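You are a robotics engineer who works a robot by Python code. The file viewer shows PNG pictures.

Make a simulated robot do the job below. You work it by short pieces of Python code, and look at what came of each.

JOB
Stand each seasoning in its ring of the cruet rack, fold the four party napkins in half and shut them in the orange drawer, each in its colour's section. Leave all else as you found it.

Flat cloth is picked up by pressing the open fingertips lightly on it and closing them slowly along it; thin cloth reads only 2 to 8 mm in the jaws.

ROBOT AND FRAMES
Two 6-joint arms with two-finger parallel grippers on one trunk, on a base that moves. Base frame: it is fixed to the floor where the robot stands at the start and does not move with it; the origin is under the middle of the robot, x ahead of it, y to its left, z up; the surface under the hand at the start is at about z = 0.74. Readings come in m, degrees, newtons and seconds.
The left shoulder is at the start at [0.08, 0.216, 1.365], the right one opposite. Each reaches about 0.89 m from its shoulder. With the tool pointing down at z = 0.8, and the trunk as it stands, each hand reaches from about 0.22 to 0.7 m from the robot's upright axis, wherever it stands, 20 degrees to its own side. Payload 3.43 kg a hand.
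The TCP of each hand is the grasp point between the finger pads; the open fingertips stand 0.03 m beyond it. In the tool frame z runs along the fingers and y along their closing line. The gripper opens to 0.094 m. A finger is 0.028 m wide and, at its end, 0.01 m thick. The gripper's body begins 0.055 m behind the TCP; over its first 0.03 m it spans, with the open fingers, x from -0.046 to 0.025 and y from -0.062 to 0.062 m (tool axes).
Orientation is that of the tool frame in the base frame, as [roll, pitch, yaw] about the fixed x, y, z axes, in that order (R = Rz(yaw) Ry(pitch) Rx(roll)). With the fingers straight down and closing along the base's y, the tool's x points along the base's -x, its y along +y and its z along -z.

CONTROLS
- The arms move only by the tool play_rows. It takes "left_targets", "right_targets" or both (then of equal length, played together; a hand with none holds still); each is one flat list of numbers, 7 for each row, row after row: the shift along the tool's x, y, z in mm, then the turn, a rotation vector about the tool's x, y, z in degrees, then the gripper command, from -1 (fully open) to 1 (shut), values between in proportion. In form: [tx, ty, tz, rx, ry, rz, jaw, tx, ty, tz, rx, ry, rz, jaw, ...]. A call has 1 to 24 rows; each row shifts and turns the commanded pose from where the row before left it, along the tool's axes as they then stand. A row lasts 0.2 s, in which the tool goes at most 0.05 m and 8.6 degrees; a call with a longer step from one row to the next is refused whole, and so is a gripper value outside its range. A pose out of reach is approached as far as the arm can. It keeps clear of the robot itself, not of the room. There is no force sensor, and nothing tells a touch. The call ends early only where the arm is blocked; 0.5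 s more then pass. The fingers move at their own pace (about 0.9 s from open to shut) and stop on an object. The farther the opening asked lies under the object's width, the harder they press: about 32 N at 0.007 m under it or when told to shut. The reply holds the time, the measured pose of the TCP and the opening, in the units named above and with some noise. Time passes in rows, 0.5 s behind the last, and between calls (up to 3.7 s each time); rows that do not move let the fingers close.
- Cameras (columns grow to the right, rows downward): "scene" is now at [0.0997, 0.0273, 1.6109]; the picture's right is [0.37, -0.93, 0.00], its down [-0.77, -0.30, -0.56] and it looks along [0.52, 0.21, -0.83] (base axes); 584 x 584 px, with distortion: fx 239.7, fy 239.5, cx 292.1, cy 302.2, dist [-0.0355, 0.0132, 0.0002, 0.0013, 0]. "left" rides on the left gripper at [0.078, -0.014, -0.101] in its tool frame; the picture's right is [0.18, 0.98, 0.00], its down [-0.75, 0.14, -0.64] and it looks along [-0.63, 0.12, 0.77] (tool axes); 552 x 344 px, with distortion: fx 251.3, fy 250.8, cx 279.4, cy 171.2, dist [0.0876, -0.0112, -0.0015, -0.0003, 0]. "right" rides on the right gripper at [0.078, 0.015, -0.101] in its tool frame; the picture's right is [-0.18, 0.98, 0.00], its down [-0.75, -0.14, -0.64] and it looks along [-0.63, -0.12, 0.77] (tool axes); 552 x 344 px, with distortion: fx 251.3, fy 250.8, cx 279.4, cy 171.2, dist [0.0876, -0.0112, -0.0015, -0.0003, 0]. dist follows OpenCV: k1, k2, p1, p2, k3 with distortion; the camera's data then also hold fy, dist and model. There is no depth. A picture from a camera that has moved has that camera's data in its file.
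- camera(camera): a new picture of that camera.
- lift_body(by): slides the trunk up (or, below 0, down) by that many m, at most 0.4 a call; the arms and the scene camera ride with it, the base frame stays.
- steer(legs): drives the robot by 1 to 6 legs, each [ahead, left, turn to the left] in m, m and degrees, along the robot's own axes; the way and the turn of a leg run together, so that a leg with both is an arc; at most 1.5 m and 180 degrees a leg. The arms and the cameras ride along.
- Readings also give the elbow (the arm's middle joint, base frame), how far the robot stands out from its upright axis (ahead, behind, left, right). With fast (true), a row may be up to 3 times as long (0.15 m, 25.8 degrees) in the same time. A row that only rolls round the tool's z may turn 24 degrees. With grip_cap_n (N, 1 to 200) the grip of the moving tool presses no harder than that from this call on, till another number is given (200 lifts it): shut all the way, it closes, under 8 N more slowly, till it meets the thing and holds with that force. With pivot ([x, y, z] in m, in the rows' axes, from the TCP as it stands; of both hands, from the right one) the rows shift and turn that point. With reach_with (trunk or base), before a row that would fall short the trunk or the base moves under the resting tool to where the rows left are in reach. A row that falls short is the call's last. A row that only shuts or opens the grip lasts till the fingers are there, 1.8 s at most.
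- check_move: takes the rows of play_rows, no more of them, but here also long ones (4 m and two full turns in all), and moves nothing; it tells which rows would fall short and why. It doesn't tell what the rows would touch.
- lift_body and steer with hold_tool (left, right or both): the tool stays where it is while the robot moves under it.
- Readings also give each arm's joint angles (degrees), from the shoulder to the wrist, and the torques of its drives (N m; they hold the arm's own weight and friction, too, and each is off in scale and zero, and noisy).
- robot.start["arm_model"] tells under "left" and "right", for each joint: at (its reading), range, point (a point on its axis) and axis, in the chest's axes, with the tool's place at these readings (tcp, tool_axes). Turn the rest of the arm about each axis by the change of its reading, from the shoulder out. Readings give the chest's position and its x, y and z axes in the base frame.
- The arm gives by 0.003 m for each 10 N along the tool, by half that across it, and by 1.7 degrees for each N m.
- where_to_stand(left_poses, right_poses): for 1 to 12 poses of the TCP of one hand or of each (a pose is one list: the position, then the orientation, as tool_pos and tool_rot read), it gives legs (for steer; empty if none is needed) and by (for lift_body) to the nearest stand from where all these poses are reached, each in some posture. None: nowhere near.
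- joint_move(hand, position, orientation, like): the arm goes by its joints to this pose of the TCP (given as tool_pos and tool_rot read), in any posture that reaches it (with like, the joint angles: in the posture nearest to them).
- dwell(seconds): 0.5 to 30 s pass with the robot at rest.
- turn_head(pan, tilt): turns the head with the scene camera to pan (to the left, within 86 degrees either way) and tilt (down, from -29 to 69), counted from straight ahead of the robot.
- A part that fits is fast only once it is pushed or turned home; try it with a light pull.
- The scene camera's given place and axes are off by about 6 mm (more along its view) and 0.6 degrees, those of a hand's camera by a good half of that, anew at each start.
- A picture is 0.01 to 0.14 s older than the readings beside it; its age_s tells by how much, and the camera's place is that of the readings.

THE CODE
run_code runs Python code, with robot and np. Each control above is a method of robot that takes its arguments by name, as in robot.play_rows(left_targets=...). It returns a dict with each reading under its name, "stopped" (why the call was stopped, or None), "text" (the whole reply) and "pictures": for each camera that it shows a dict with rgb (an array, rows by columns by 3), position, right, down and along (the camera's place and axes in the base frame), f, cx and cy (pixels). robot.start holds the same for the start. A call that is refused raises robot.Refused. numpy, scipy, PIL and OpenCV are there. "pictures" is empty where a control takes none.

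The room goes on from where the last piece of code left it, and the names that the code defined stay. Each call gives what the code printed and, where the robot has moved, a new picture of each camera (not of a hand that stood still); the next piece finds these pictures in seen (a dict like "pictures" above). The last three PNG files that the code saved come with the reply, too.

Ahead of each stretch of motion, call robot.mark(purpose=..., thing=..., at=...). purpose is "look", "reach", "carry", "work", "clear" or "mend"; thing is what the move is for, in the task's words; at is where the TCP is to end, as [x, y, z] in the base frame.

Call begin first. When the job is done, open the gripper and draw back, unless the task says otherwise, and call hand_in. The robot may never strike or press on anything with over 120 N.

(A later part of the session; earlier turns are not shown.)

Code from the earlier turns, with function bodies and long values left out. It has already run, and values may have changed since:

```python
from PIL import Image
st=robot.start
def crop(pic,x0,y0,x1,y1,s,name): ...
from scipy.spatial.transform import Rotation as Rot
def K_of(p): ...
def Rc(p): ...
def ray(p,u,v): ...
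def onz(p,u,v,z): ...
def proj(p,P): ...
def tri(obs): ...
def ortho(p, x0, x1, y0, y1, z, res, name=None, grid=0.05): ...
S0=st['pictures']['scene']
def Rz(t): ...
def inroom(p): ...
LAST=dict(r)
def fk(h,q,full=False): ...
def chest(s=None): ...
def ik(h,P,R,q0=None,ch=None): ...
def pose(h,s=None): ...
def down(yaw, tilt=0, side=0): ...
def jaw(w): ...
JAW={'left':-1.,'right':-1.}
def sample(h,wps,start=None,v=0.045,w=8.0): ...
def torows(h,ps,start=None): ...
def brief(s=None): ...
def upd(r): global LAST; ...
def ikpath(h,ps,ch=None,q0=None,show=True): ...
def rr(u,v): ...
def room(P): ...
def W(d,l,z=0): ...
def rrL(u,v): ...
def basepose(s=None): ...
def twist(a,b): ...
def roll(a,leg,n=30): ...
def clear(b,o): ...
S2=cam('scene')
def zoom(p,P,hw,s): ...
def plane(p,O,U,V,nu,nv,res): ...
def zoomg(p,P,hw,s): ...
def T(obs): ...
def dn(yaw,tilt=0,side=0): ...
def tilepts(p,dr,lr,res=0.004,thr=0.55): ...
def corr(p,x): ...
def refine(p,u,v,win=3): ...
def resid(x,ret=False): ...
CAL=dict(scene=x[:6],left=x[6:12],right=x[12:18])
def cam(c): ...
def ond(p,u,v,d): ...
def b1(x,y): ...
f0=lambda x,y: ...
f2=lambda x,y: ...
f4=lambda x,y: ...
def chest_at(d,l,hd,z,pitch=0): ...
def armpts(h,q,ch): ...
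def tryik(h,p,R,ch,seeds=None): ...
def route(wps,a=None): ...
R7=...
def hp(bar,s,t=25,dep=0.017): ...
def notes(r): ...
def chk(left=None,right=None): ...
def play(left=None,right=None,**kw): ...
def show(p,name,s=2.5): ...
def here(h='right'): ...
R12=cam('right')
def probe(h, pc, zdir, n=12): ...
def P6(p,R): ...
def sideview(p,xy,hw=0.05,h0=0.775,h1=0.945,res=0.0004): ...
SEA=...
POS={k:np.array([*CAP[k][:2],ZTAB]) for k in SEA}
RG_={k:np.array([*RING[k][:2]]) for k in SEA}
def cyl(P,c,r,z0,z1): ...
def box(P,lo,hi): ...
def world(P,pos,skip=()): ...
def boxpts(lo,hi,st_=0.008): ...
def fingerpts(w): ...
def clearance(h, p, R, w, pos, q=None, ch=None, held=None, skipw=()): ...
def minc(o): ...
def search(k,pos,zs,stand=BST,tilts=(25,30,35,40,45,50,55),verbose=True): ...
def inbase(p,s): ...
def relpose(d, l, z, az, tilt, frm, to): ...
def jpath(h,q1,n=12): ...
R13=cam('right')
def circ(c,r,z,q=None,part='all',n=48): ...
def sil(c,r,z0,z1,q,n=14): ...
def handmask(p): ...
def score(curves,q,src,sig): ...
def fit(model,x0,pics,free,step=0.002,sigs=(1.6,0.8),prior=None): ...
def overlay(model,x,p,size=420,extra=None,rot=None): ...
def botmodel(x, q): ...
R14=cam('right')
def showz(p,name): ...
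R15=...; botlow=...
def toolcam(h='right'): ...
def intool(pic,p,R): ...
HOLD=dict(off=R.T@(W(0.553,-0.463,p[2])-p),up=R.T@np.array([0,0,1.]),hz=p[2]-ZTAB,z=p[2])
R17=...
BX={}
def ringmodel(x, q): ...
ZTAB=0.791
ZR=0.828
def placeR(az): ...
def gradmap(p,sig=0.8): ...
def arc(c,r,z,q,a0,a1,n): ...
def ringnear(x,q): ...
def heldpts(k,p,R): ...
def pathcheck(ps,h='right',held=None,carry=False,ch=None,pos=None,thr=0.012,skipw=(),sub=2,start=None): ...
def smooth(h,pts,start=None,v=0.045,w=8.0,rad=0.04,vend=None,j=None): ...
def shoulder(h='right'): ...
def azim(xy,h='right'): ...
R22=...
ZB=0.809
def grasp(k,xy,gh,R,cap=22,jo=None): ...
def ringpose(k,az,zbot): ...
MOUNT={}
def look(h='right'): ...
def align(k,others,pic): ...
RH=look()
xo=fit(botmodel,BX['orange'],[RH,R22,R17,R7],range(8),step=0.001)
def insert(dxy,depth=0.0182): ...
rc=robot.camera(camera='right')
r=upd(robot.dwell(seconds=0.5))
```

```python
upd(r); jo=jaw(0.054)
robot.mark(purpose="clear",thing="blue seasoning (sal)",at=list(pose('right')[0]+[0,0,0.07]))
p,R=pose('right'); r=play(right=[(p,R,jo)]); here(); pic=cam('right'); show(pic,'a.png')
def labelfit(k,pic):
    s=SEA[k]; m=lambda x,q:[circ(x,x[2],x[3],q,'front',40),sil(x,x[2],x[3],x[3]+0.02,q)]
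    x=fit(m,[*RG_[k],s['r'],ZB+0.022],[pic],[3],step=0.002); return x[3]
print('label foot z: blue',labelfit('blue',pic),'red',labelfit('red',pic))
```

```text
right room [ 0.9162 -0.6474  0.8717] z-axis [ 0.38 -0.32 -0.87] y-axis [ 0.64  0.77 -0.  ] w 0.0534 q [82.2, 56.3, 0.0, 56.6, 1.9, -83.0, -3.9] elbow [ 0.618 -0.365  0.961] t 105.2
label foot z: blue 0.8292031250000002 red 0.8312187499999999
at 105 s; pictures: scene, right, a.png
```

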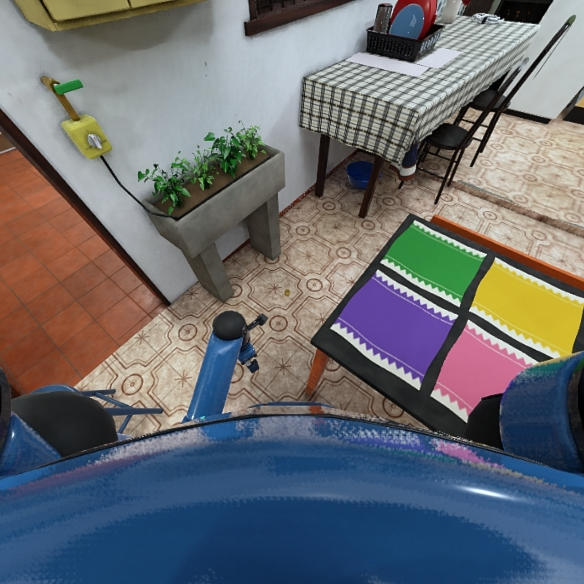

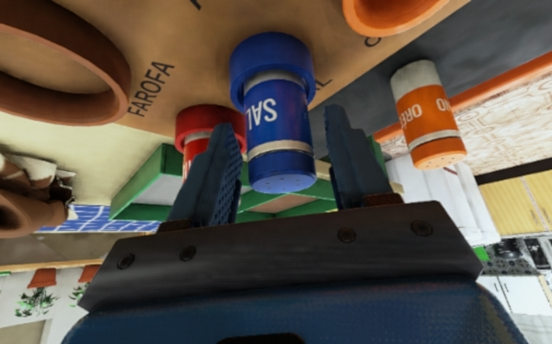

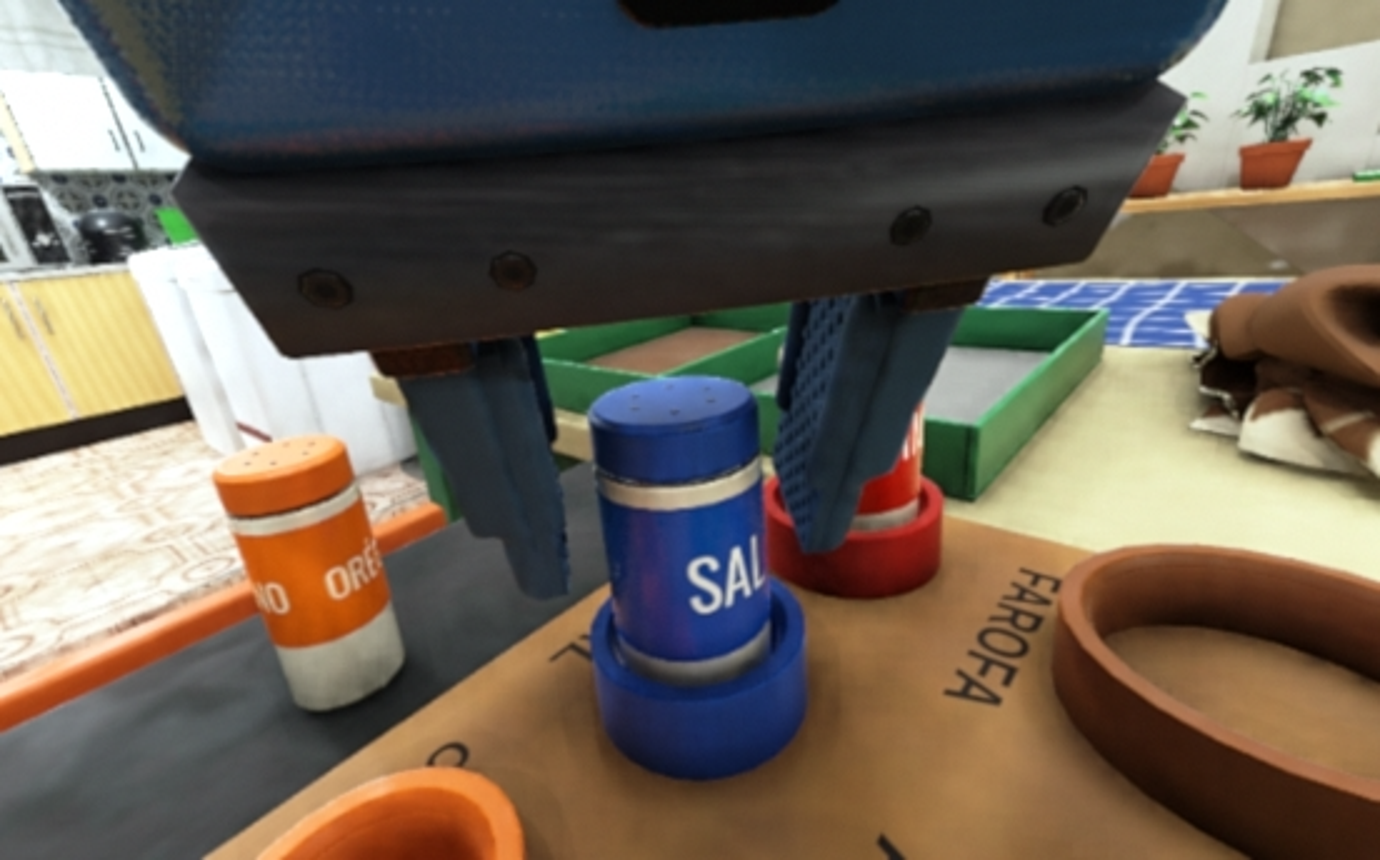

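```python
POS['blue']=np.array([*RG_['blue'],ZB]); ZR=0.829; BX['orange']=xo; POS['orange'][:2]=xo[:2]; SEA['orange'].update(r=0.0152,rc=0.015,h=0.073,hb=0.073)
p,R=pose('right'); go_=np.array([*xo[:2],ZTAB+0.063]); Ro=dn(-35,48); jo=jaw(0.052)
go=smooth('right',[(p+W(-0.006,0.006,0.065),R),(W(*go_)+W(-0.02,0.014,0.065),Ro),(W(*go_)+W(-0.016,0.011,0.042),Ro)],j=jo,vend=0.015,rad=0.02)
pathcheck(go); fin=sample('right',[dict(p=W(*go_),R=Ro,j=jo,v=0.02)],start=go[-1][:2]); pathcheck(fin,start=go[-1][:2],thr=0.02); print(chk(right=go+fin))
c,A=chest(); H0=dict(HOLD); HOLD.update(off=np.zeros(3),hz=0.063,R=Ro)
for up in (0.06,0.09,0.12):
  for az in (-28,-39):
    ch=(c+[0,0,up],A); hv,Rp=ringpose('orange',az,ZB)
    ps=smooth('right',[(hv+W(0.01,-0.003,0.05),Rp),(hv,Rp)],start=(W(*go_)+[0,0,up],Ro),j=1.); print(up,az,end=' '); pathcheck(ps,held='orange',carry=True,start=(W(*go_)+[0,0,up],Ro),ch=ch,thr=0.02)
```

```text
rows 5 ik 0.0 q2min 52 q4min 58.8 q6min -89 {'fing:blue': (0.007, 0)}
rows 3 ik 0.0 q2min 53 q4min 49.3 q6min -65 {'fing:orange': (0.011, 0), 'body:blue': (0.015, 2), 'fore:purple': (0.018, 2), 'cam:ring_teal': (0.013, 2)}
every row is in reach
0.06 -28 rows 4 ik 0.0 q2min 33 q4min 57.9 q6min -73 {'fore:purple': (0.007, 3), 'fing:ring_orange': (0.013, 3)}
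0.06 -39 rows 4 ik 0.0 q2min 33 q4min 58.0 q6min -72 {'fing:blue': (0.019, 3), 'fing:ring_orange': (0.013, 3), 'fore:purple': (0.015, 3)}
0.09 -28 rows 4 ik 0.0 q2min 32 q4min 57.3 q6min -68 {'fing:ring_orange': (0.013, 3), 'fore:purple': (0.016, 3)}
0.09 -39 rows 4 ik 0.0 q2min 31 q4min 57.4 q6min -68 {'fing:blue': (0.019, 3), 'fing:ring_orange': (0.013, 3)}
0.12 -28 rows 4 ik 0.0 q2min 31 q4min 56.5 q6min -64 {'fing:ring_orange': (0.013, 3)}
0.12 -39 rows 4 ik 0.0 q2min 30 q4min 56.6 q6min -64 {'fing:blue': (0.019, 3), 'fing:ring_orange': (0.013, 3)}
at 105 s; pictures: scene
```

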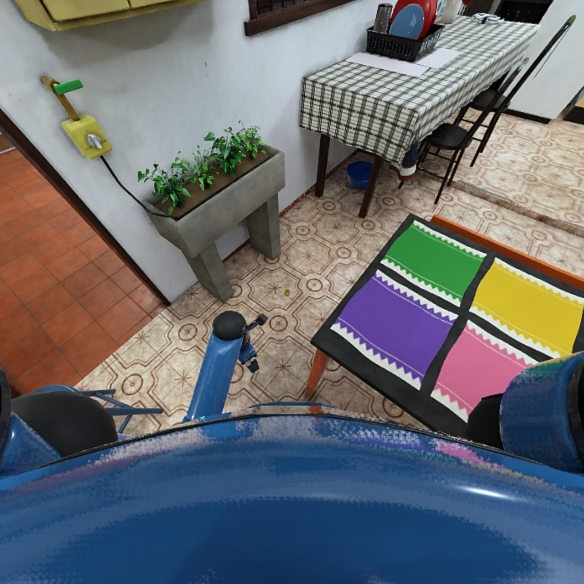

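```python
robot.mark(purpose="reach",thing="orange seasoning (orégano)",at=list(W(*go_)))
r=play(right=go); here(); RP=cam('right'); x=fit(botmodel,xo,[RP,RH,R22],range(8),step=0.0007); print(x.round(4)); Image.fromarray(overlay(botmodel,x,RP,500)).save('c.png')
assert np.linalg.norm(x[:2]-xo[:2])<0.004
grasp('orange',x[:2],0.063,Ro)
assert 0.026<HOLD['w']<0.038
hv,Rp=ringpose('orange',-35,ZR+0.009)
robot.mark(purpose="carry",thing="orange seasoning (orégano)",at=list(hv-[0,0,0.028]))
upd(robot.lift_body(by=0.125)); here()
ps=smooth('right',[(hv+W(0.008,-0.003,0.03),Rp),(hv,Rp)],j=1.,vend=0.012); ok,wc=pathcheck(ps,held='orange',carry=True)
if ok and not wc:
    r=play(right=ps); here(); print(room(hv))
```

```text
right room [ 1.0062 -0.5967  0.8958] z-axis [ 0.61 -0.43 -0.67] y-axis [ 0.57  0.82 -0.  ] w 0.0514 q [74.5, 52.2, 0.0, 61.7, 1.2, -65.8, -1.6] elbow [ 0.635 -0.329  0.938] t 107.1
[ 1.0221 -0.6062  0.0152  0.7916  0.8134  0.8481  0.0149  0.864 ]
rows 3 ik 0.0 q2min 52 q4min 50.0 q6min -64 {}
right room [ 1.0222 -0.6048  0.8537] z-axis [ 0.61 -0.43 -0.67] y-axis [ 0.57  0.82 -0.  ] w 0.0318 q [74.4, 54.2, 0.0, 50.0, 1.2, -56.1, -1.6] elbow [ 0.643 -0.329  0.949] t 109.7
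offset in hand [ 0.0005 -0.0004 -0.    ] hz 0.06269999999999998
right room [ 1.0218 -0.6037  0.9768] z-axis [ 0.61 -0.43 -0.67] y-axis [ 0.57  0.82 -0.  ] w 0.0318 q [74.4, 54.1, 0.0, 50.2, 1.1, -56.3, -1.6] elbow [ 0.641 -0.33   1.072] t 111.8
rows 4 ik 0.0 q2min 31 q4min 58.6 q6min -65 {}
right room [ 0.915  -0.5733  0.9024] z-axis [ 0.61 -0.43 -0.67] y-axis [ 0.57  0.82 -0.  ] w 0.0318 q [78.3, 30.8, 0.0, 79.7, 4.4, -62.5, -5.7] elbow [ 0.555 -0.284  0.965] t 113.0
[ 0.915  -0.5716  0.9007]
at 113 s; pictures: scene, right, left, c.png
```

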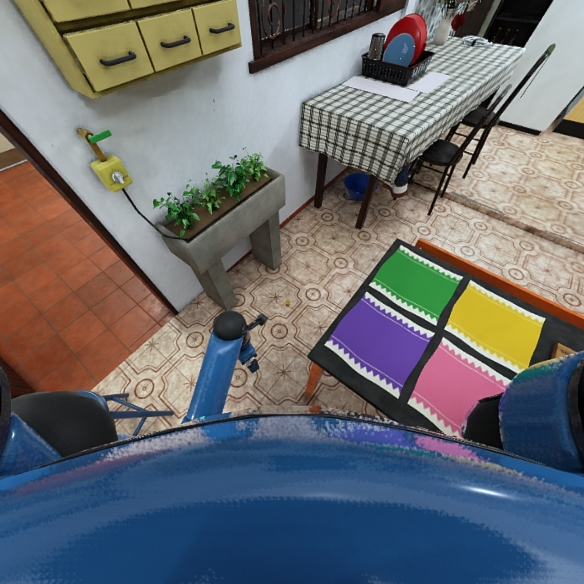

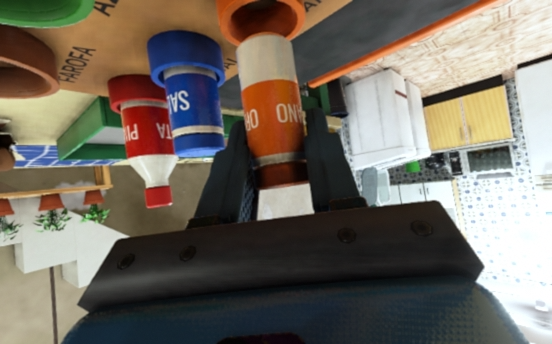

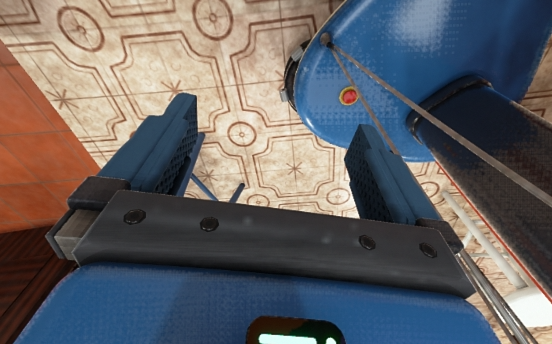

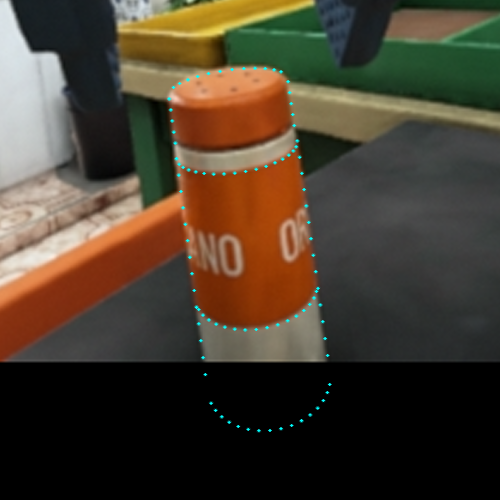

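```python
def look(h='right'): return cam(h)
RHo=look(); show(RHo,'b.png')
res=align('orange',[RH,R22,R17],RHo)
```

```text
ring z fixed [ 0.9161 -0.5702  0.018   0.0043  0.829   0.809 ] 
ring multi   [ 0.916  -0.5702  0.0181  0.0041  0.8288  0.809 ] 
foot by grasp [ 0.9155 -0.5737] 0.8397 
foot r fixed [ 0.9168 -0.5722  0.0152  0.8411  0.8625] 
foot z fixed [ 0.9173 -0.5728  0.0153  0.8407  0.8622]
at 113 s; pictures: b.png, a.png
```

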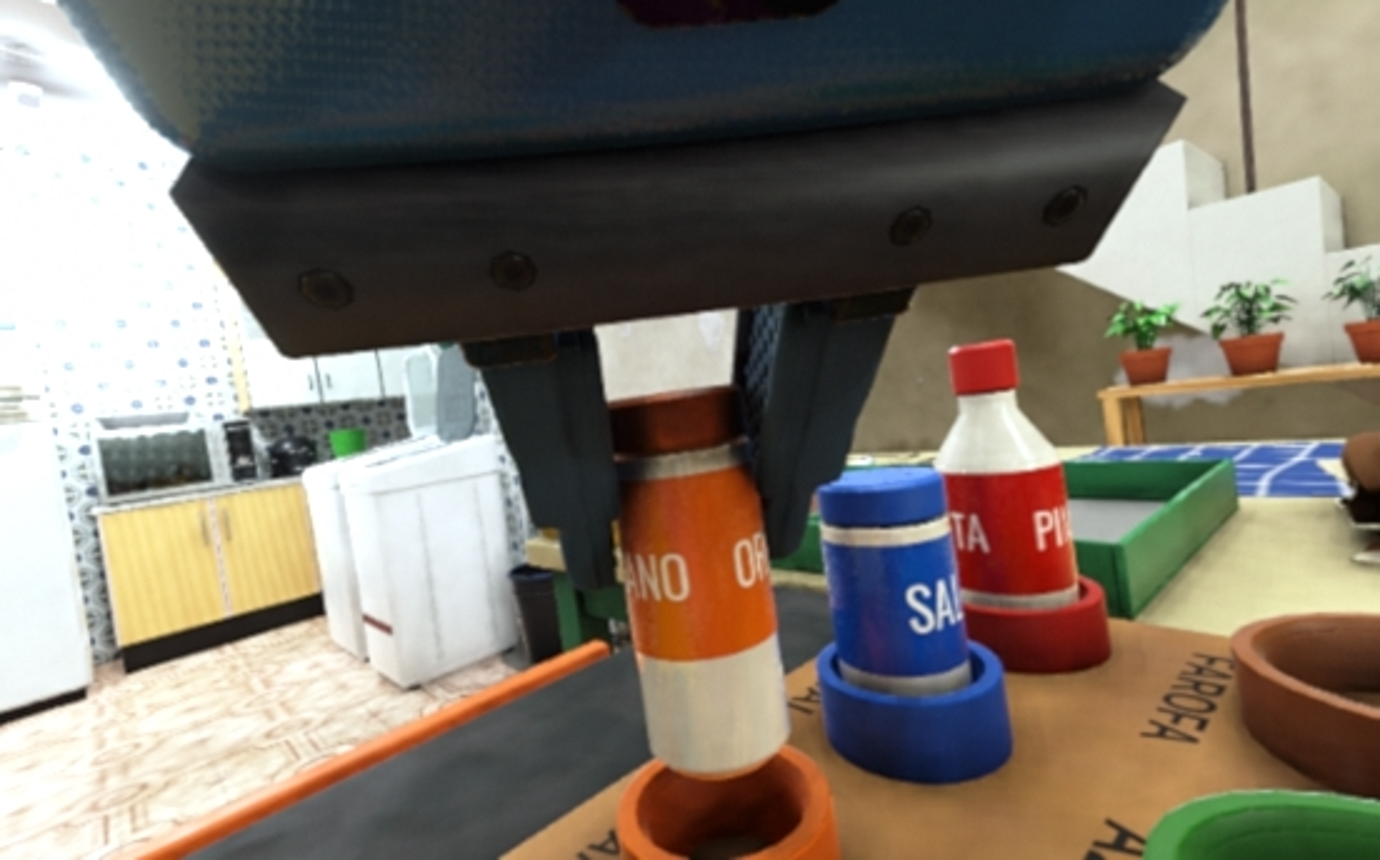

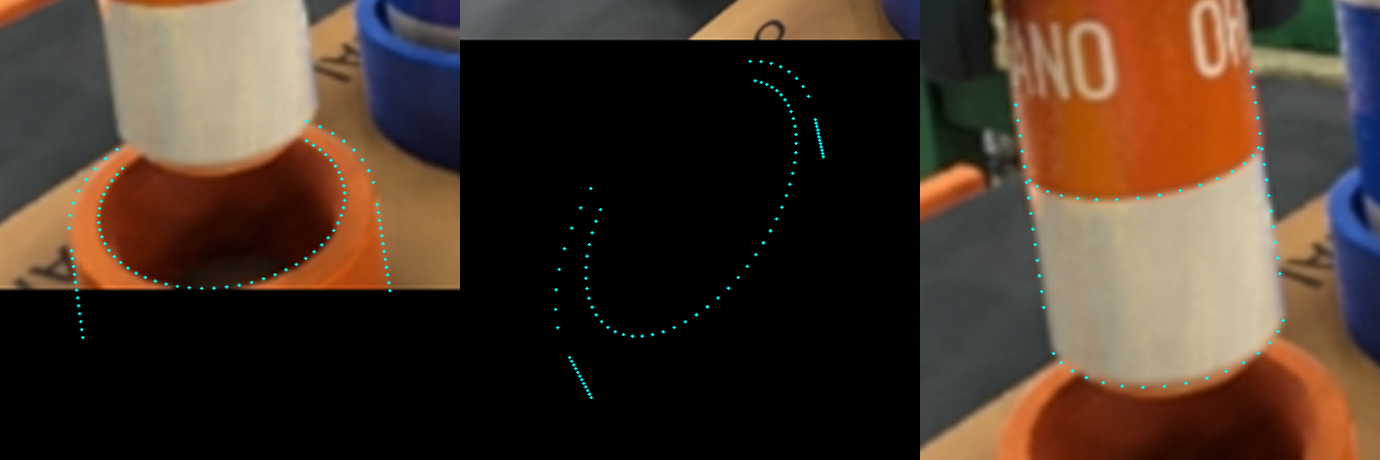

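```python
CMD={}
_play2=play
def play(left=None,right=None,**kw):
    r=_play2(left=left,right=right,**kw)
    for h,ps in (('left',left),('right',right)):
        if ps and not r['bad']: CMD[h]=(ps[-1][0].copy(),ps[-1][1].copy(),LAST['t'])
        elif ps: CMD.pop(h,None)
    return r
def cpose(h='right'):
    """last commanded pose if it is still current, else the measured one"""
    if h in CMD and np.linalg.norm(CMD[h][0]-pose(h)[0])<0.012: return CMD[h][0],CMD[h][1]
    return pose(h)
_torows=torows
def torows(h,ps,start=None): return _torows(h,ps,start or cpose(h))
CMD['right']=(hv,Rp,0)
def insert(dxy,depth=0.0185):
    p,R=cpose(); p1=p+W(dxy[0],dxy[1],0); zt=ZTAB+HOLD['hz']+depth; D=p1[2]-zt
    ps=[(p1-[0,0,D*f],R,1.) for f in (0.15,0.45,0.75,1.0)]; t0=LAST['right_joint torques']
    r=play(right=ps); here(); print('target',room(ps[-1][0]),'torques',t0,LAST['right_joint torques']); pic=look(); showz(pic,'b.png'); return pic
def inring(k,pic):
    z=labelfit(k,pic); print(k,'label foot z %.4f'%z); return z
pic=insert((-0.001,0.0023)); z=inring('orange',pic)
if pose('right')[0][2]-cpose()[0][2]<0.006 and z<0.837:
    robot.mark(purpose="clear",thing="orange seasoning (orégano)",at=list(cpose()[0]+[0,0,0.07]))
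    r=play(right=[(*cpose(),jaw(0.048))]); here(); pic=look(); inring('orange',pic); showz(pic,'c.png')
```

```text
right room [ 0.9152 -0.57    0.8727] z-axis [ 0.61 -0.43 -0.67] y-axis [ 0.57  0.82 -0.  ] w 0.0318 q [78.2, 29.6, 0.0, 76.5, 4.5, -58.2, -5.9] elbow [ 0.547 -0.279  0.957] t 114.1
target [ 0.914  -0.5693  0.8722] torques [-0.69, 20.62, -0.53, 6.99, 0.05, 1.0, 0.04] [-0.5, 19.9, -0.49, 7.39, 0.11, 1.14, 0.04]
orange label foot z 0.8303
right room [ 0.9146 -0.5709  0.8739] z-axis [ 0.61 -0.43 -0.67] y-axis [ 0.57  0.82 -0.  ] w 0.0476 q [78.2, 29.6, 0.0, 76.5, 4.4, -58.3, -5.9] elbow [ 0.547 -0.279  0.957] t 114.9
orange label foot z 0.8322
at 115 s; pictures: scene, right, b.png, c.png
```

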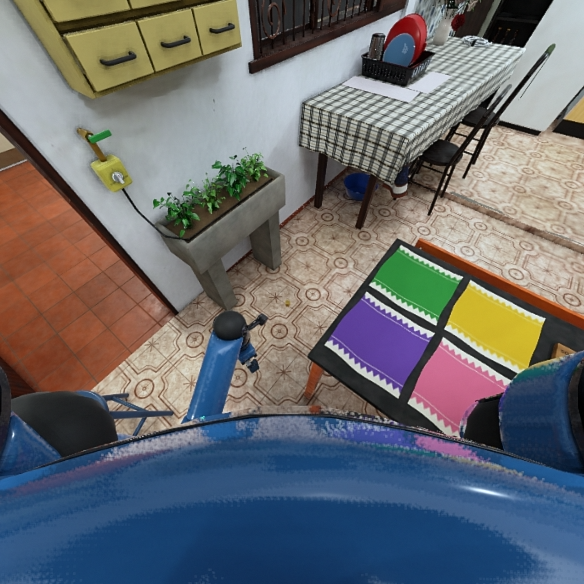

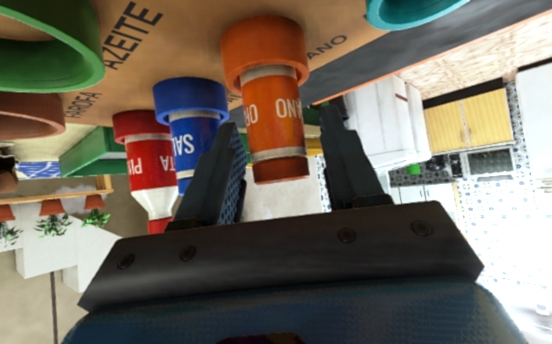

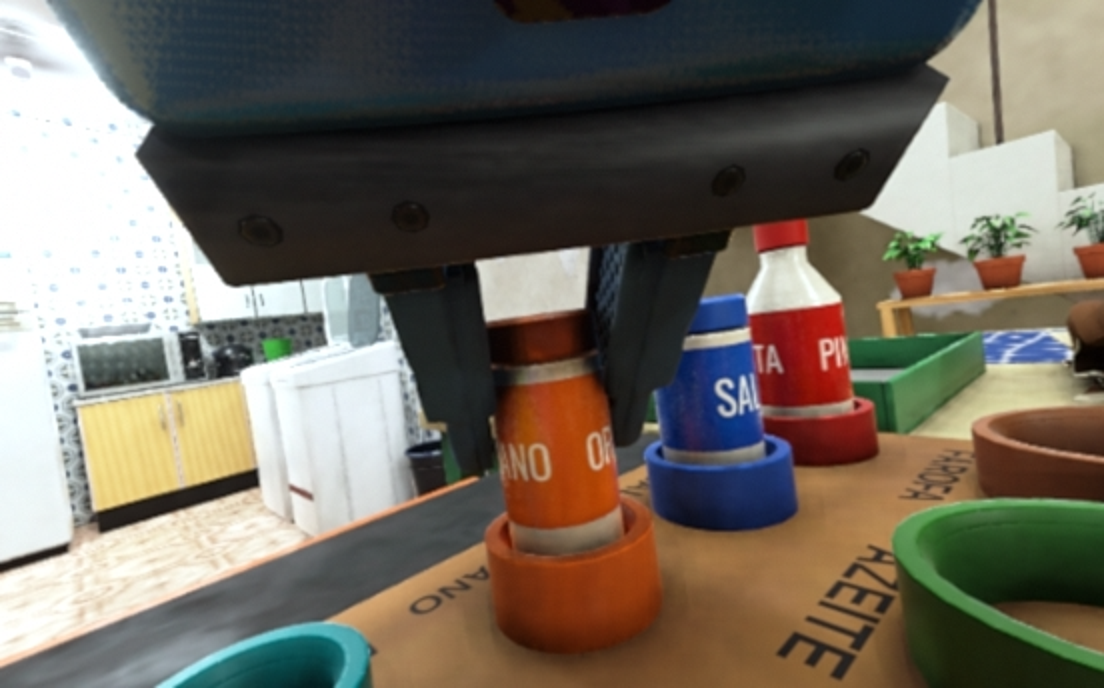

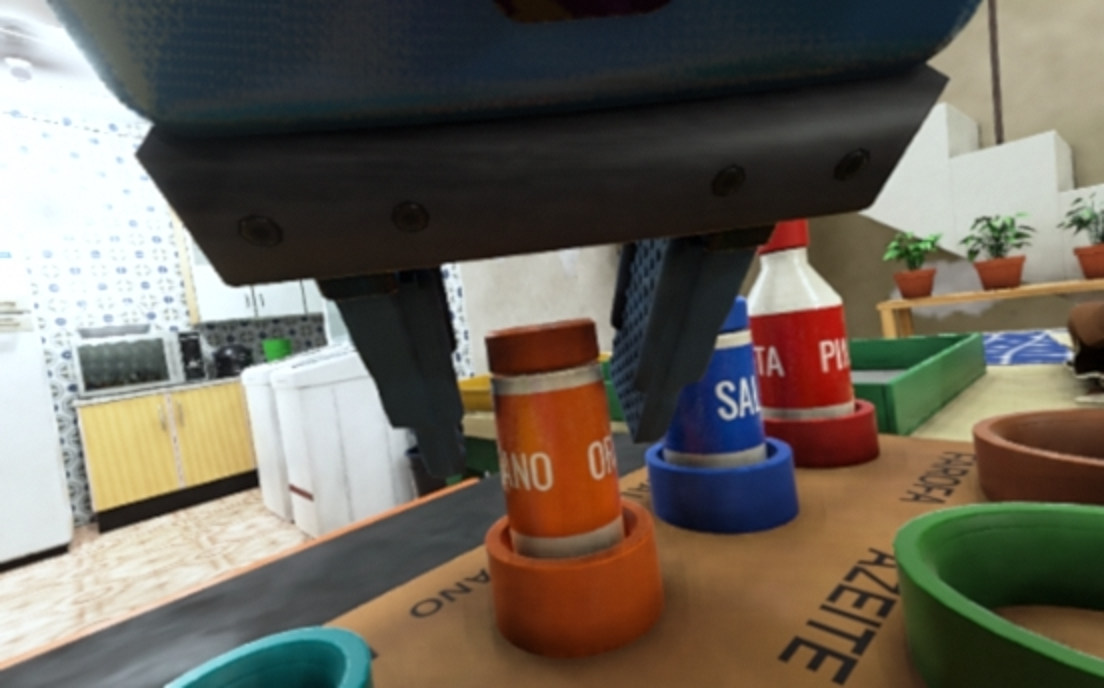

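```python
POS['orange']=np.array([*RG_['orange'],ZB]); RG_['orange'][:]=[0.9158,-0.571]; RG_['teal'][:]=[0.9155,-0.4945]
SEA['teal'].update(r=0.012,rc=0.0118,h=0.069,hb=0.069); SEA['green'].update(r=0.0245,rc=0.0113,h=0.144,hb=0.09); SEA['purple'].update(r=0.0223,rc=0.011,h=0.133,hb=0.082); SEA['brown'].update(r=0.0285,rc=0.0285,h=0.071,hb=0.071)
def planfetch(k,tilt,azp,azr,gh,lift=0.07,via=None,via2=None,ch=None,jo=None,preh=0.045,lift2=0.07):
    p,R=cpose(); Rg=dn(azp,tilt); g=W(*POS[k][:2],ZTAB+gh); back=W(np.cos(np.radians(azp)),np.sin(np.radians(azp)),0)
    jo=jo or jaw(2*SEA[k]['r']+0.022); zb=room(R[:,2]); bk=W(zb[0],zb[1],0); bk/=np.linalg.norm(bk)
    pts=[(p-0.008*bk+[0,0,lift],R)]+([(W(*via),dn((azp+np.degrees(np.arctan2(zb[1],zb[0])))/2,tilt))] if via is not None else [])+[(g-0.02*back+[0,0,preh+0.025],Rg),(g-0.016*back+[0,0,preh],Rg)]
    js=[JAW['right']]+[jo]*(len(pts)-1)
    go=smooth('right',pts,j=js,vend=0.015,rad=0.025); print('go ',end=''); pathcheck(go,ch=ch,thr=0.015)
    fin=sample('right',[dict(p=g,R=Rg,j=jo,v=0.02)],start=go[-1][:2]); print('fin ',end=''); pathcheck(fin,start=go[-1][:2],ch=ch,thr=0.015)
    H=dict(HOLD); HOLD.update(off=np.zeros(3),hz=gh,R=Rg)
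    def carry():
        p,R=cpose() if HOLD.get('k')==k else (g,Rg); hv,Rp=ringpose(k,azr,ZR+0.009)
        pts=[(p+[0,0,lift2],R)]+([(W(*via2),placeR((azp+azr)/2))] if via2 is not None else [])+[(hv+[0,0,0.03],Rp),(hv,Rp)]
        return smooth('right',pts,start=(p,R),j=1.,vend=0.012,rad=0.035)
    cs=carry(); hv,Rp=ringpose(k,azr,ZB); print('carry ',end=''); pathcheck(cs+[(hv,Rp,1.)],held=k,carry=True,start=(g,Rg),ch=ch,thr=0.015); HOLD.update(H)
    if ch is None: print(chk(right=(go+fin)[:24]))
    return go,Rg,carry
go,Rg,carry=planfetch('teal',28,-60,-33,0.06,via=(0.80,-0.665,0.955),via2=(0.80,-0.62,0.925))
```

```text
go rows 9 ik 0.0 q2min 30 q4min 75.5 q6min -91 {'fing:orange': (0.008, 0), 'fing:teal': (0.014, 8)}
fin rows 3 ik 0.0 q2min 37 q4min 65.1 q6min -83 {'fing:teal': (0.011, 0)}
carry rows 12 ik 0.0 q2min 33 q4min 67.7 q6min -93 {'fing:ring_teal': (0.007, 11)}
every row is in reach
at 115 s; pictures: scene
```

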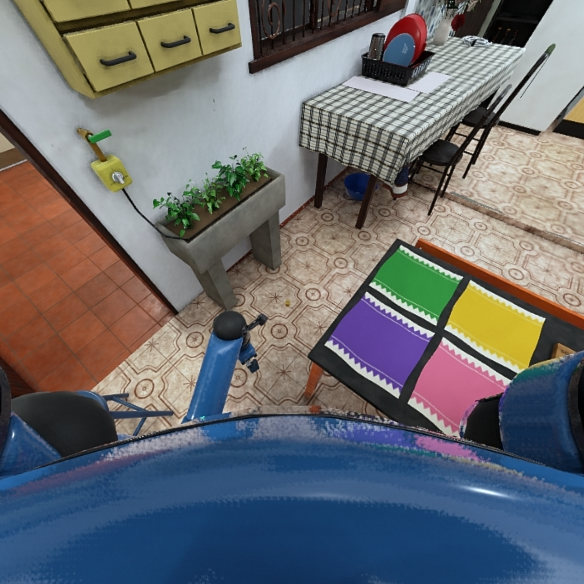

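```python
NAME=dict(teal="teal seasoning (palitos)",brown="brown seasoning (farofa)",green="green seasoning (azeite)",purple="purple seasoning (vinagre)")
def fetch(k,go,Rg,carry,gh,others,cap=22,model=botmodel):
    global RP
    robot.mark(purpose="reach",thing=NAME[k],at=list(W(*POS[k][:2],ZTAB+gh)))
    r=play(right=go); assert not r['bad']; here(); RP=cam('right')
    x=fit(model,BX[k],[RP]+others,range(8),step=0.0008); print(k,x.round(4)); Image.fromarray(overlay(botmodel,x,RP,500)).save('c.png')
    assert np.linalg.norm(x[:2]-POS[k][:2])<0.005
    BX[k]=x; grasp(k,x[:2],gh,Rg,cap); assert abs(HOLD['w']-2*SEA[k]['r'])<0.006
    ps=carry(); ok,wc=pathcheck(ps,held=k,carry=True,thr=0.008); assert ok and not wc
    robot.mark(purpose="carry",thing=NAME[k],at=list(ps[-1][0]-[0,0,0.028]))
    r=play(right=ps); here(); print(room(ps[-1][0]))
def grasp(k,xy,gh,R,cap=22):
    g=W(xy[0],xy[1],ZTAB+gh); POS[k][:2]=xy
    ps=sample('right',[dict(p=g,R=R,v=0.022)],start=cpose()); ok,wc=pathcheck(ps,thr=0.006)
    assert ok and all(v[0]>0.002 for v in wc.values()),'grasp path'
    r=play(right=ps); assert not r['bad']
    r=play(right=[(*cpose(),1.0)],grip_cap_n=cap); here(); p,R=pose('right')
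    off=W(xy[0],xy[1],p[2])-p; y=R[:,1]; off=off-y*(off@y)
    HOLD.update(k=k,off=R.T@off,hz=p[2]-ZTAB,R=R,w=LAST['right_gripper_width']); print('offset in hand',room(off),'hz',HOLD['hz'])
fetch('teal',go,Rg,carry,0.06,[R17,R13])
```

```text
right room [ 0.6939 -0.7208  0.8974] z-axis [ 0.24 -0.4  -0.88] y-axis [0.87 0.5  0.01] w 0.0457 q [100.5, 37.5, 0.0, 75.2, 1.4, -84.8, -2.2] elbow [ 0.502 -0.367  0.99 ] t 117.2
teal [ 0.702  -0.7345  0.0121  0.793   0.8141  0.8433  0.0119  0.8592]
rows 3 ik 0.0 q2min 38 q4min 64.8 q6min -83 {}
right room [ 0.7024 -0.7367  0.8516] z-axis [ 0.24 -0.4  -0.88] y-axis [0.87 0.5  0.01] w 0.0243 q [100.5, 39.0, 0.0, 64.3, 1.4, -75.3, -2.4] elbow [ 0.507 -0.372  0.996] t 120.1
offset in hand [-0.0011  0.0018 -0.    ] hz 0.06059999999999999
rows 11 ik 0.0 q2min 35 q4min 67.1 q6min -93 {}
right room [ 0.9188 -0.4974  0.8987] z-axis [ 0.39 -0.25 -0.88] y-axis [0.56 0.83 0.01] w 0.0243 q [71.9, 35.0, 0.0, 80.3, 0.4, -87.5, 0.1] elbow [ 0.588 -0.277  0.979] t 122.7
[ 0.9173 -0.4957  0.8986]
at 123 s; pictures: scene, right, c.png
```

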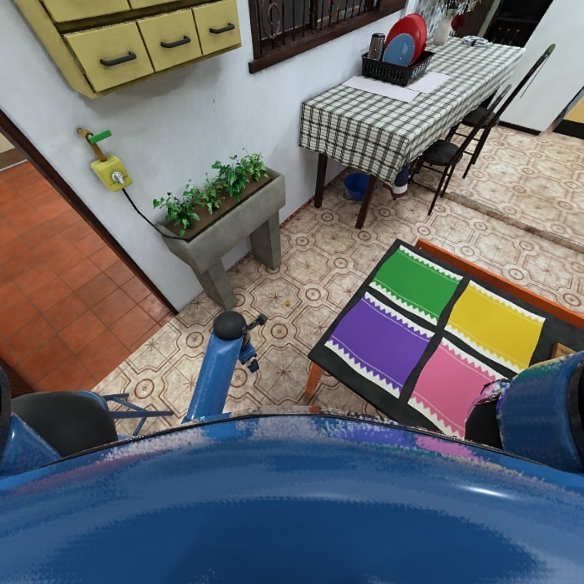

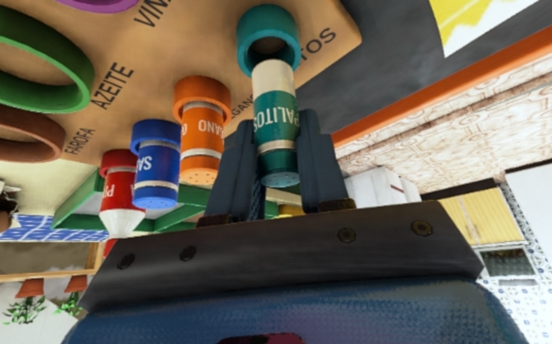

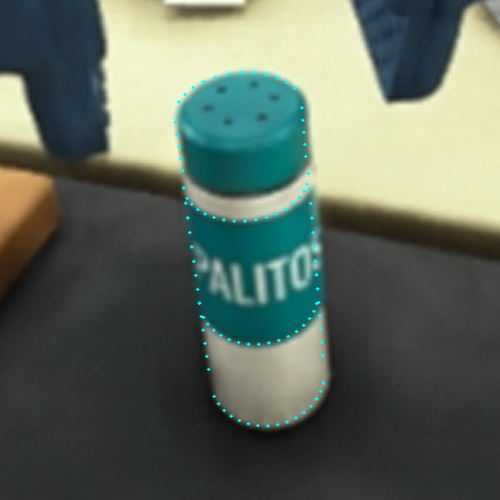

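```python
RHt=look(); show(RHt,'b.png')
res=align('teal',[R22,R14],RHt)
```

```text
ring z fixed [ 0.9157 -0.4949  0.0157  0.0039  0.829   0.809 ] 
ring multi   [ 0.9161 -0.4953  0.0158  0.0039  0.8286  0.809 ] 
foot by grasp [ 0.917  -0.4962] 0.8381 
foot r fixed [ 0.9136 -0.4926  0.012   0.8447  0.8655] 
foot z fixed [ 0.9182 -0.4965  0.0127  0.8391  0.8609]
at 123 s; pictures: b.png, a.png
```

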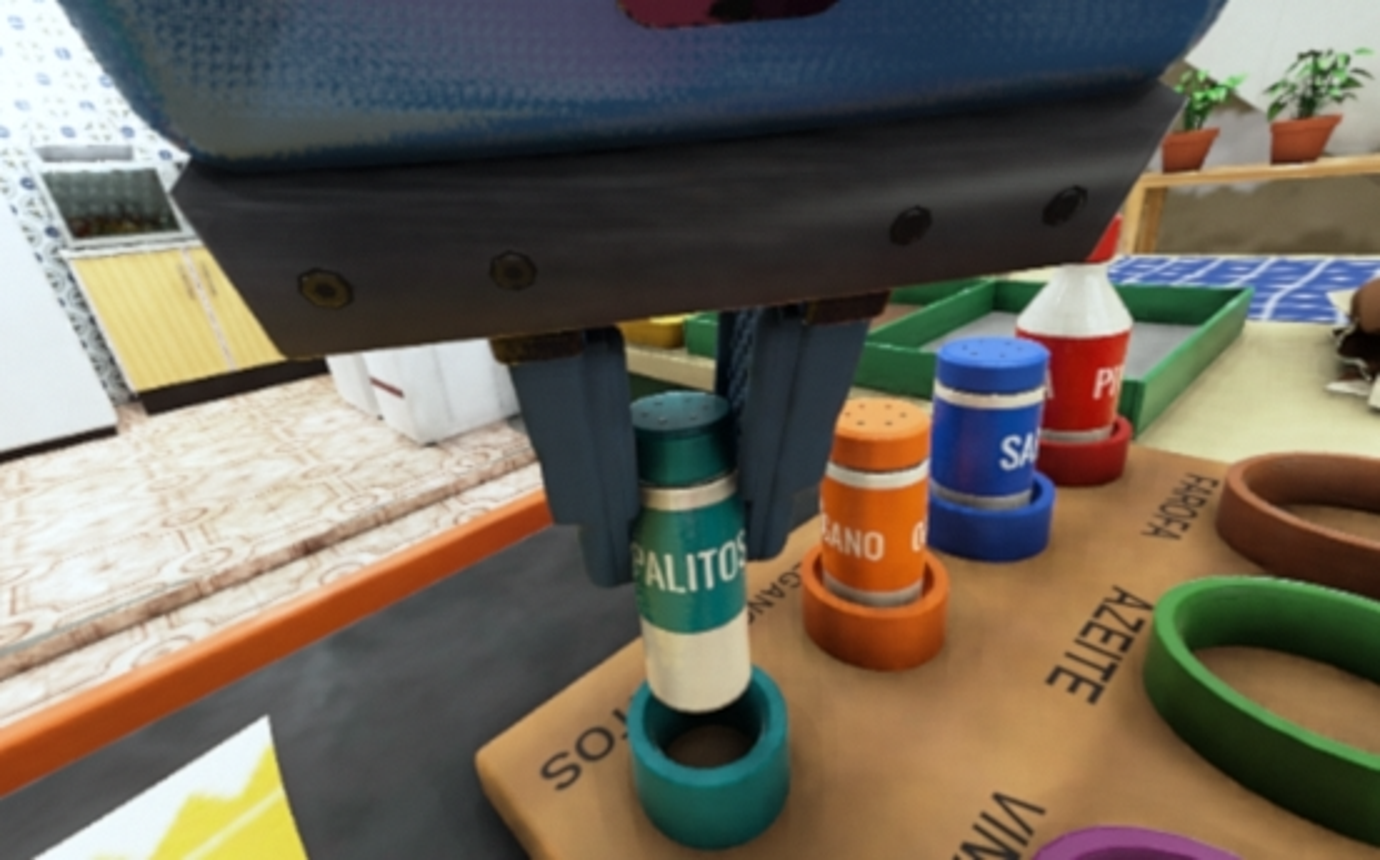

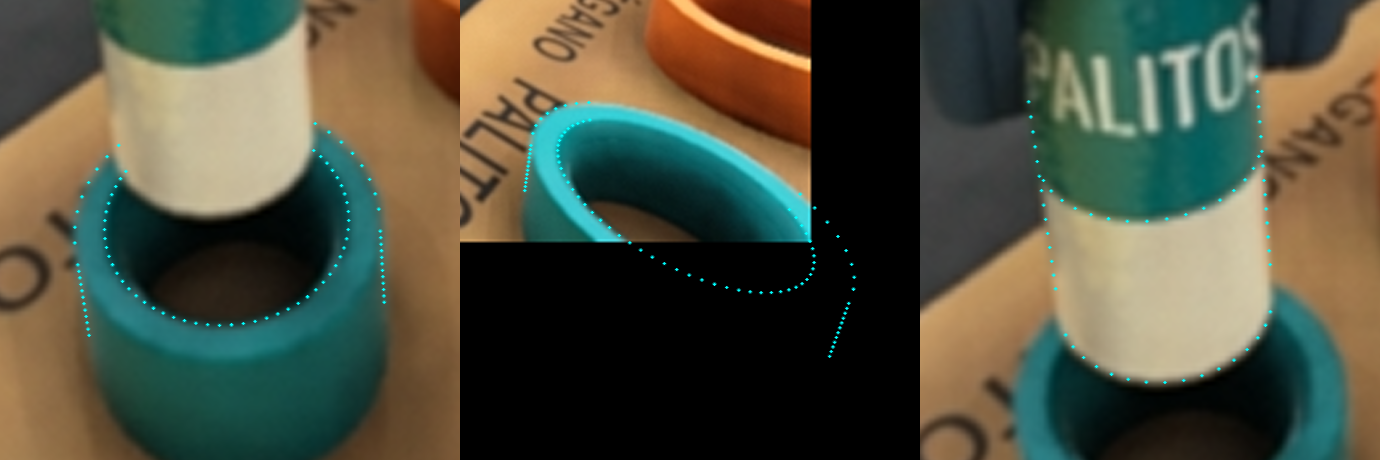

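```python
def finish(k,dxy,open_by=0.017):
    pic=insert(dxy); z=inring(k,pic)
    assert pose('right')[0][2]-cpose()[0][2]<0.006 and z<0.838
    robot.mark(purpose="clear",thing=NAME[k],at=list(cpose()[0]+[0,0,0.07]))
    r=play(right=[(*cpose(),jaw(HOLD['w']+open_by))]); here(); pic=look(); inring(k,pic); showz(pic,'c.png')
    POS[k]=np.array([*RG_[k],ZB]); HOLD['k']=None; return pic
pic=finish('teal',(-0.0016,0.0012))
def jar(x,q): return botmodel(x,q)
xb=fit(botmodel,[0.628,-0.541,0.0285,0.792,0.813,0.847,0.028,0.862],[R14,R13,R15,S0,S2,R12],range(8),step=0.001,sigs=(1,0.7)); print(xb.round(4))
Image.fromarray(np.hstack([overlay(botmodel,xb,p,340) for p in (R14,R13,S0,S2)])).save('a.png')
```

```text
right room [ 0.9153 -0.4959  0.8702] z-axis [ 0.39 -0.26 -0.88] y-axis [0.56 0.83 0.01] w 0.0243 q [71.9, 33.2, 0.0, 78.0, 0.3, -83.2, 0.1] elbow [ 0.576 -0.272  0.972] t 123.9
target [ 0.9157 -0.4945  0.8701] torques [-0.57, 20.52, -0.53, 6.67, 0.08, 0.69, 0.02] [-1.36, 19.04, -0.56, 6.59, 0.09, 0.19, 0.06]
teal label foot z 0.8301
right room [ 0.9151 -0.4942  0.8723] z-axis [ 0.4  -0.26 -0.88] y-axis [0.55 0.83 0.  ] w 0.0414 q [71.8, 33.0, 0.0, 78.4, 0.3, -83.2, 0.1] elbow [ 0.574 -0.272  0.971] t 124.6
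teal label foot z 0.8331
[ 0.629  -0.5413  0.0281  0.7926  0.8134  0.8487  0.0286  0.8638]
at 125 s; pictures: scene, right, b.png, c.png, a.png
```

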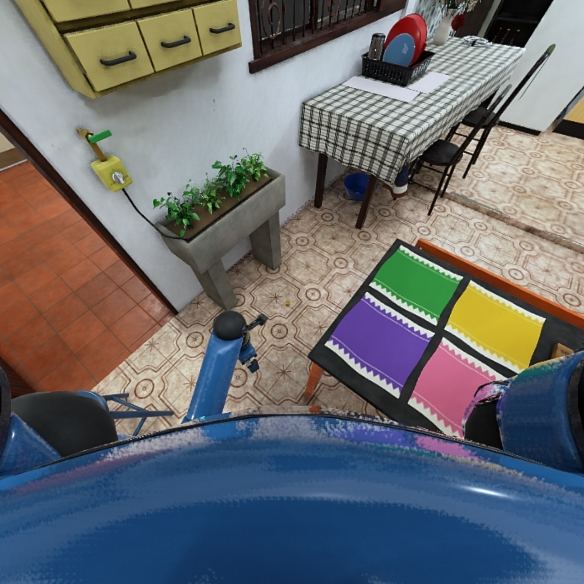

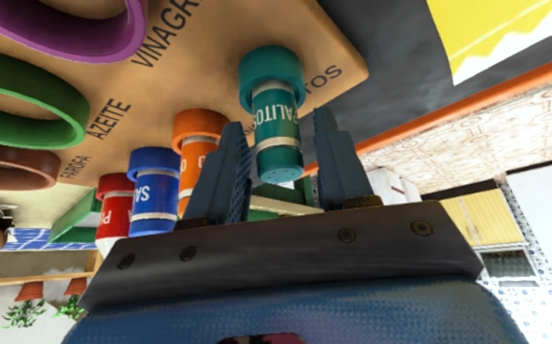

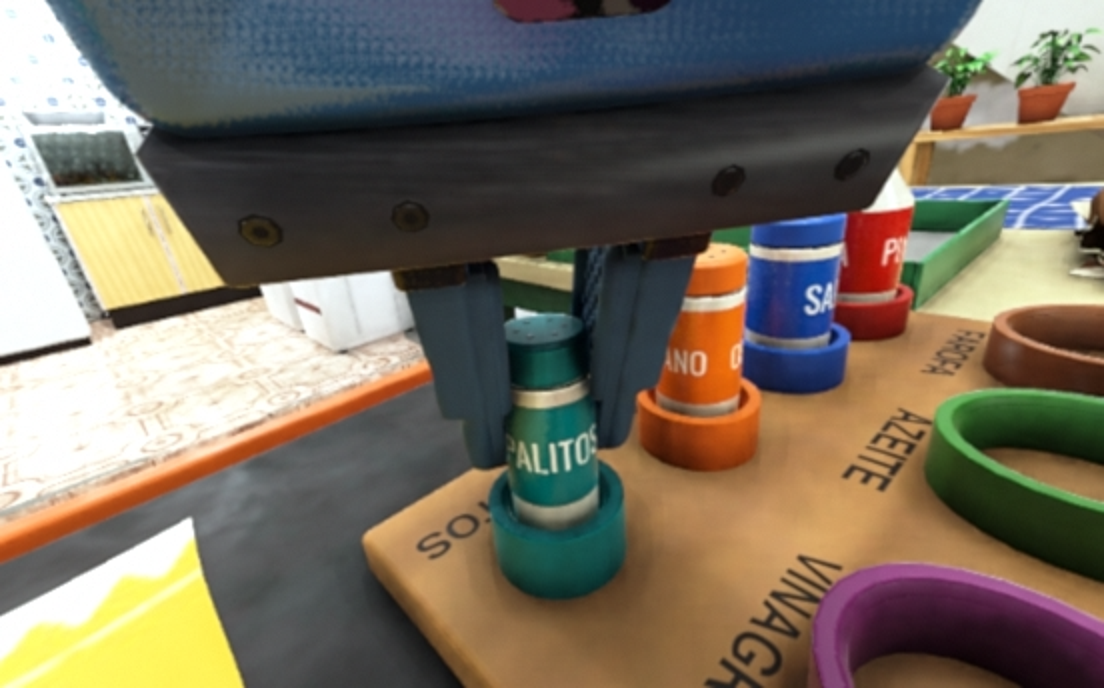

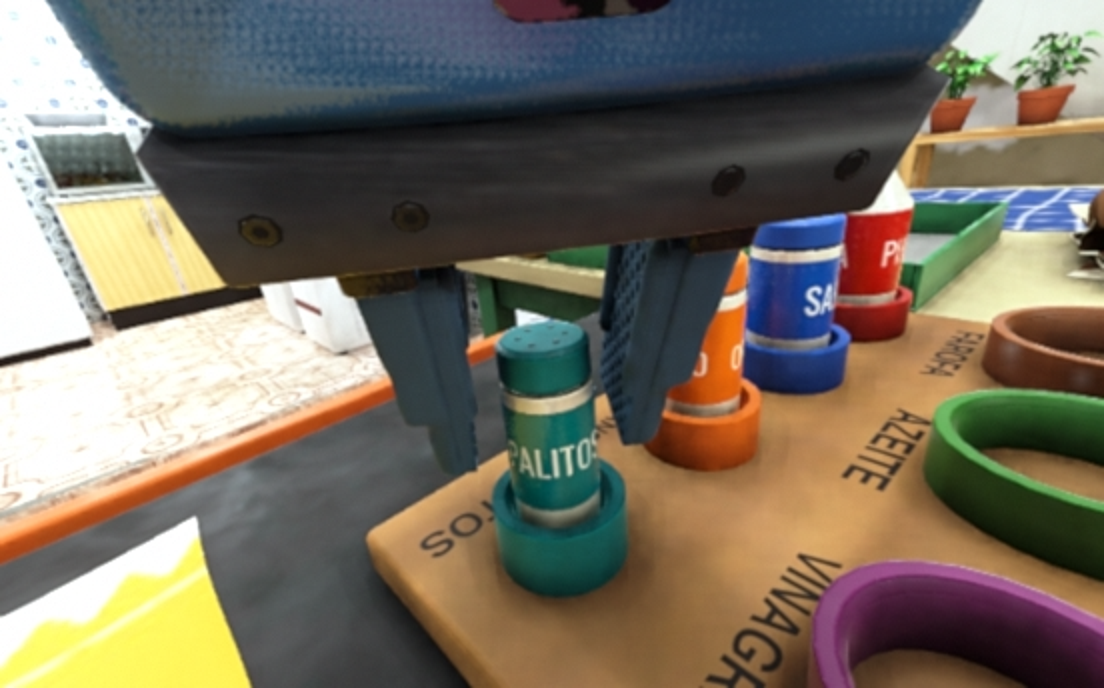

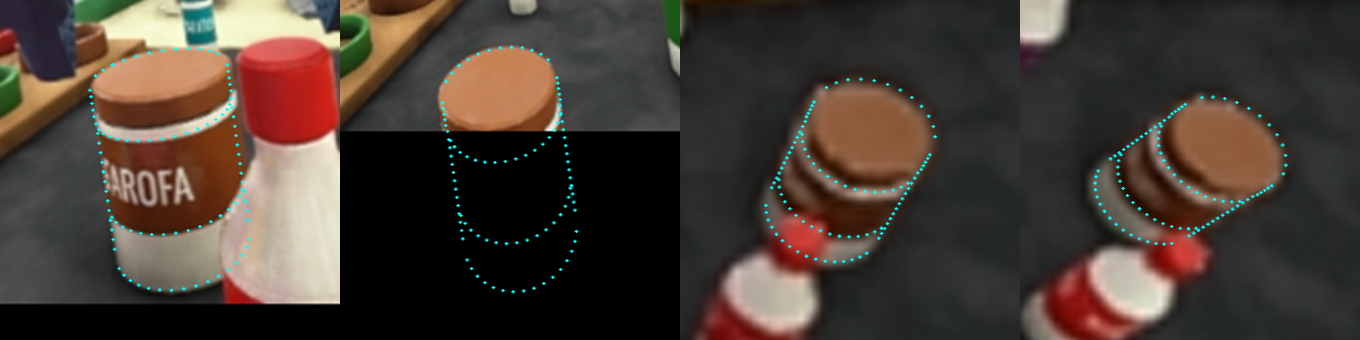

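```python
BX['brown']=xb; POS['brown'][:2]=xb[:2]; SEA['brown'].update(r=0.0285,rc=0.0285,h=0.073,hb=0.073)
go,Rg,carry=planfetch('brown',34,-58,-52,0.06,via=(0.76,-0.575,0.965),lift=0.075,jo=jaw(0.082))
```

```text
go rows 11 ik 0.0 q2min 4 q4min 81.5 q6min -100 {'fing:teal': (0.008, 0), 'fing:brown': (0.013, 10)}
fin rows 3 ik 0.0 q2min 3 q4min 116.9 q6min -93 {'fing:brown': (0.012, 0)}
carry rows 10 ik 0.0 q2min 4 q4min 57.1 q6min -97 {'fing:ring_brown': (0.007, 9)}
every row is in reach
at 125 s; pictures: scene
```

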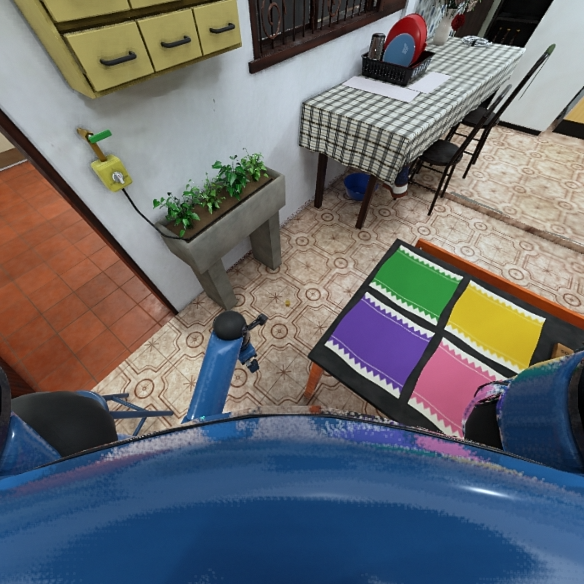

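```python
fetch('brown',go,Rg,carry,0.06,[R14,R13],cap=25)
```

```text
right room [ 0.6202 -0.528   0.8956] z-axis [ 0.3  -0.47 -0.83] y-axis [0.85 0.53 0.  ] w 0.0813 q [97.2, 4.2, 0.0, 124.5, 0.8, -94.6, -0.7] elbow [ 0.42  -0.197  0.898] t 127.4
brown [ 0.6283 -0.5402  0.028   0.7931  0.8135  0.8482  0.0287  0.8644]
rows 3 ik 0.0 q2min 3 q4min 117.2 q6min -93 {}
right room [ 0.6284 -0.5421  0.8517] z-axis [ 0.3  -0.48 -0.83] y-axis [0.85 0.53 0.  ] w 0.0601 q [97.2, 2.9, 0.0, 117.1, 0.6, -85.9, -0.8] elbow [ 0.415 -0.192  0.897] t 129.5
offset in hand [-0.0009  0.0014 -0.    ] hz 0.060699999999999976
rows 9 ik 0.0 q2min 4 q4min 60.6 q6min -98 {}
right room [ 0.8188 -0.7095  0.8992] z-axis [ 0.34 -0.44 -0.83] y-axis [ 0.79  0.61 -0.  ] w 0.0601 q [90.9, 44.6, 0.0, 60.5, 0.3, -70.9, -0.7] elbow [ 0.557 -0.37   1.028] t 131.8
[ 0.8198 -0.7098  0.8987]
at 132 s; pictures: scene, right, c.png
```

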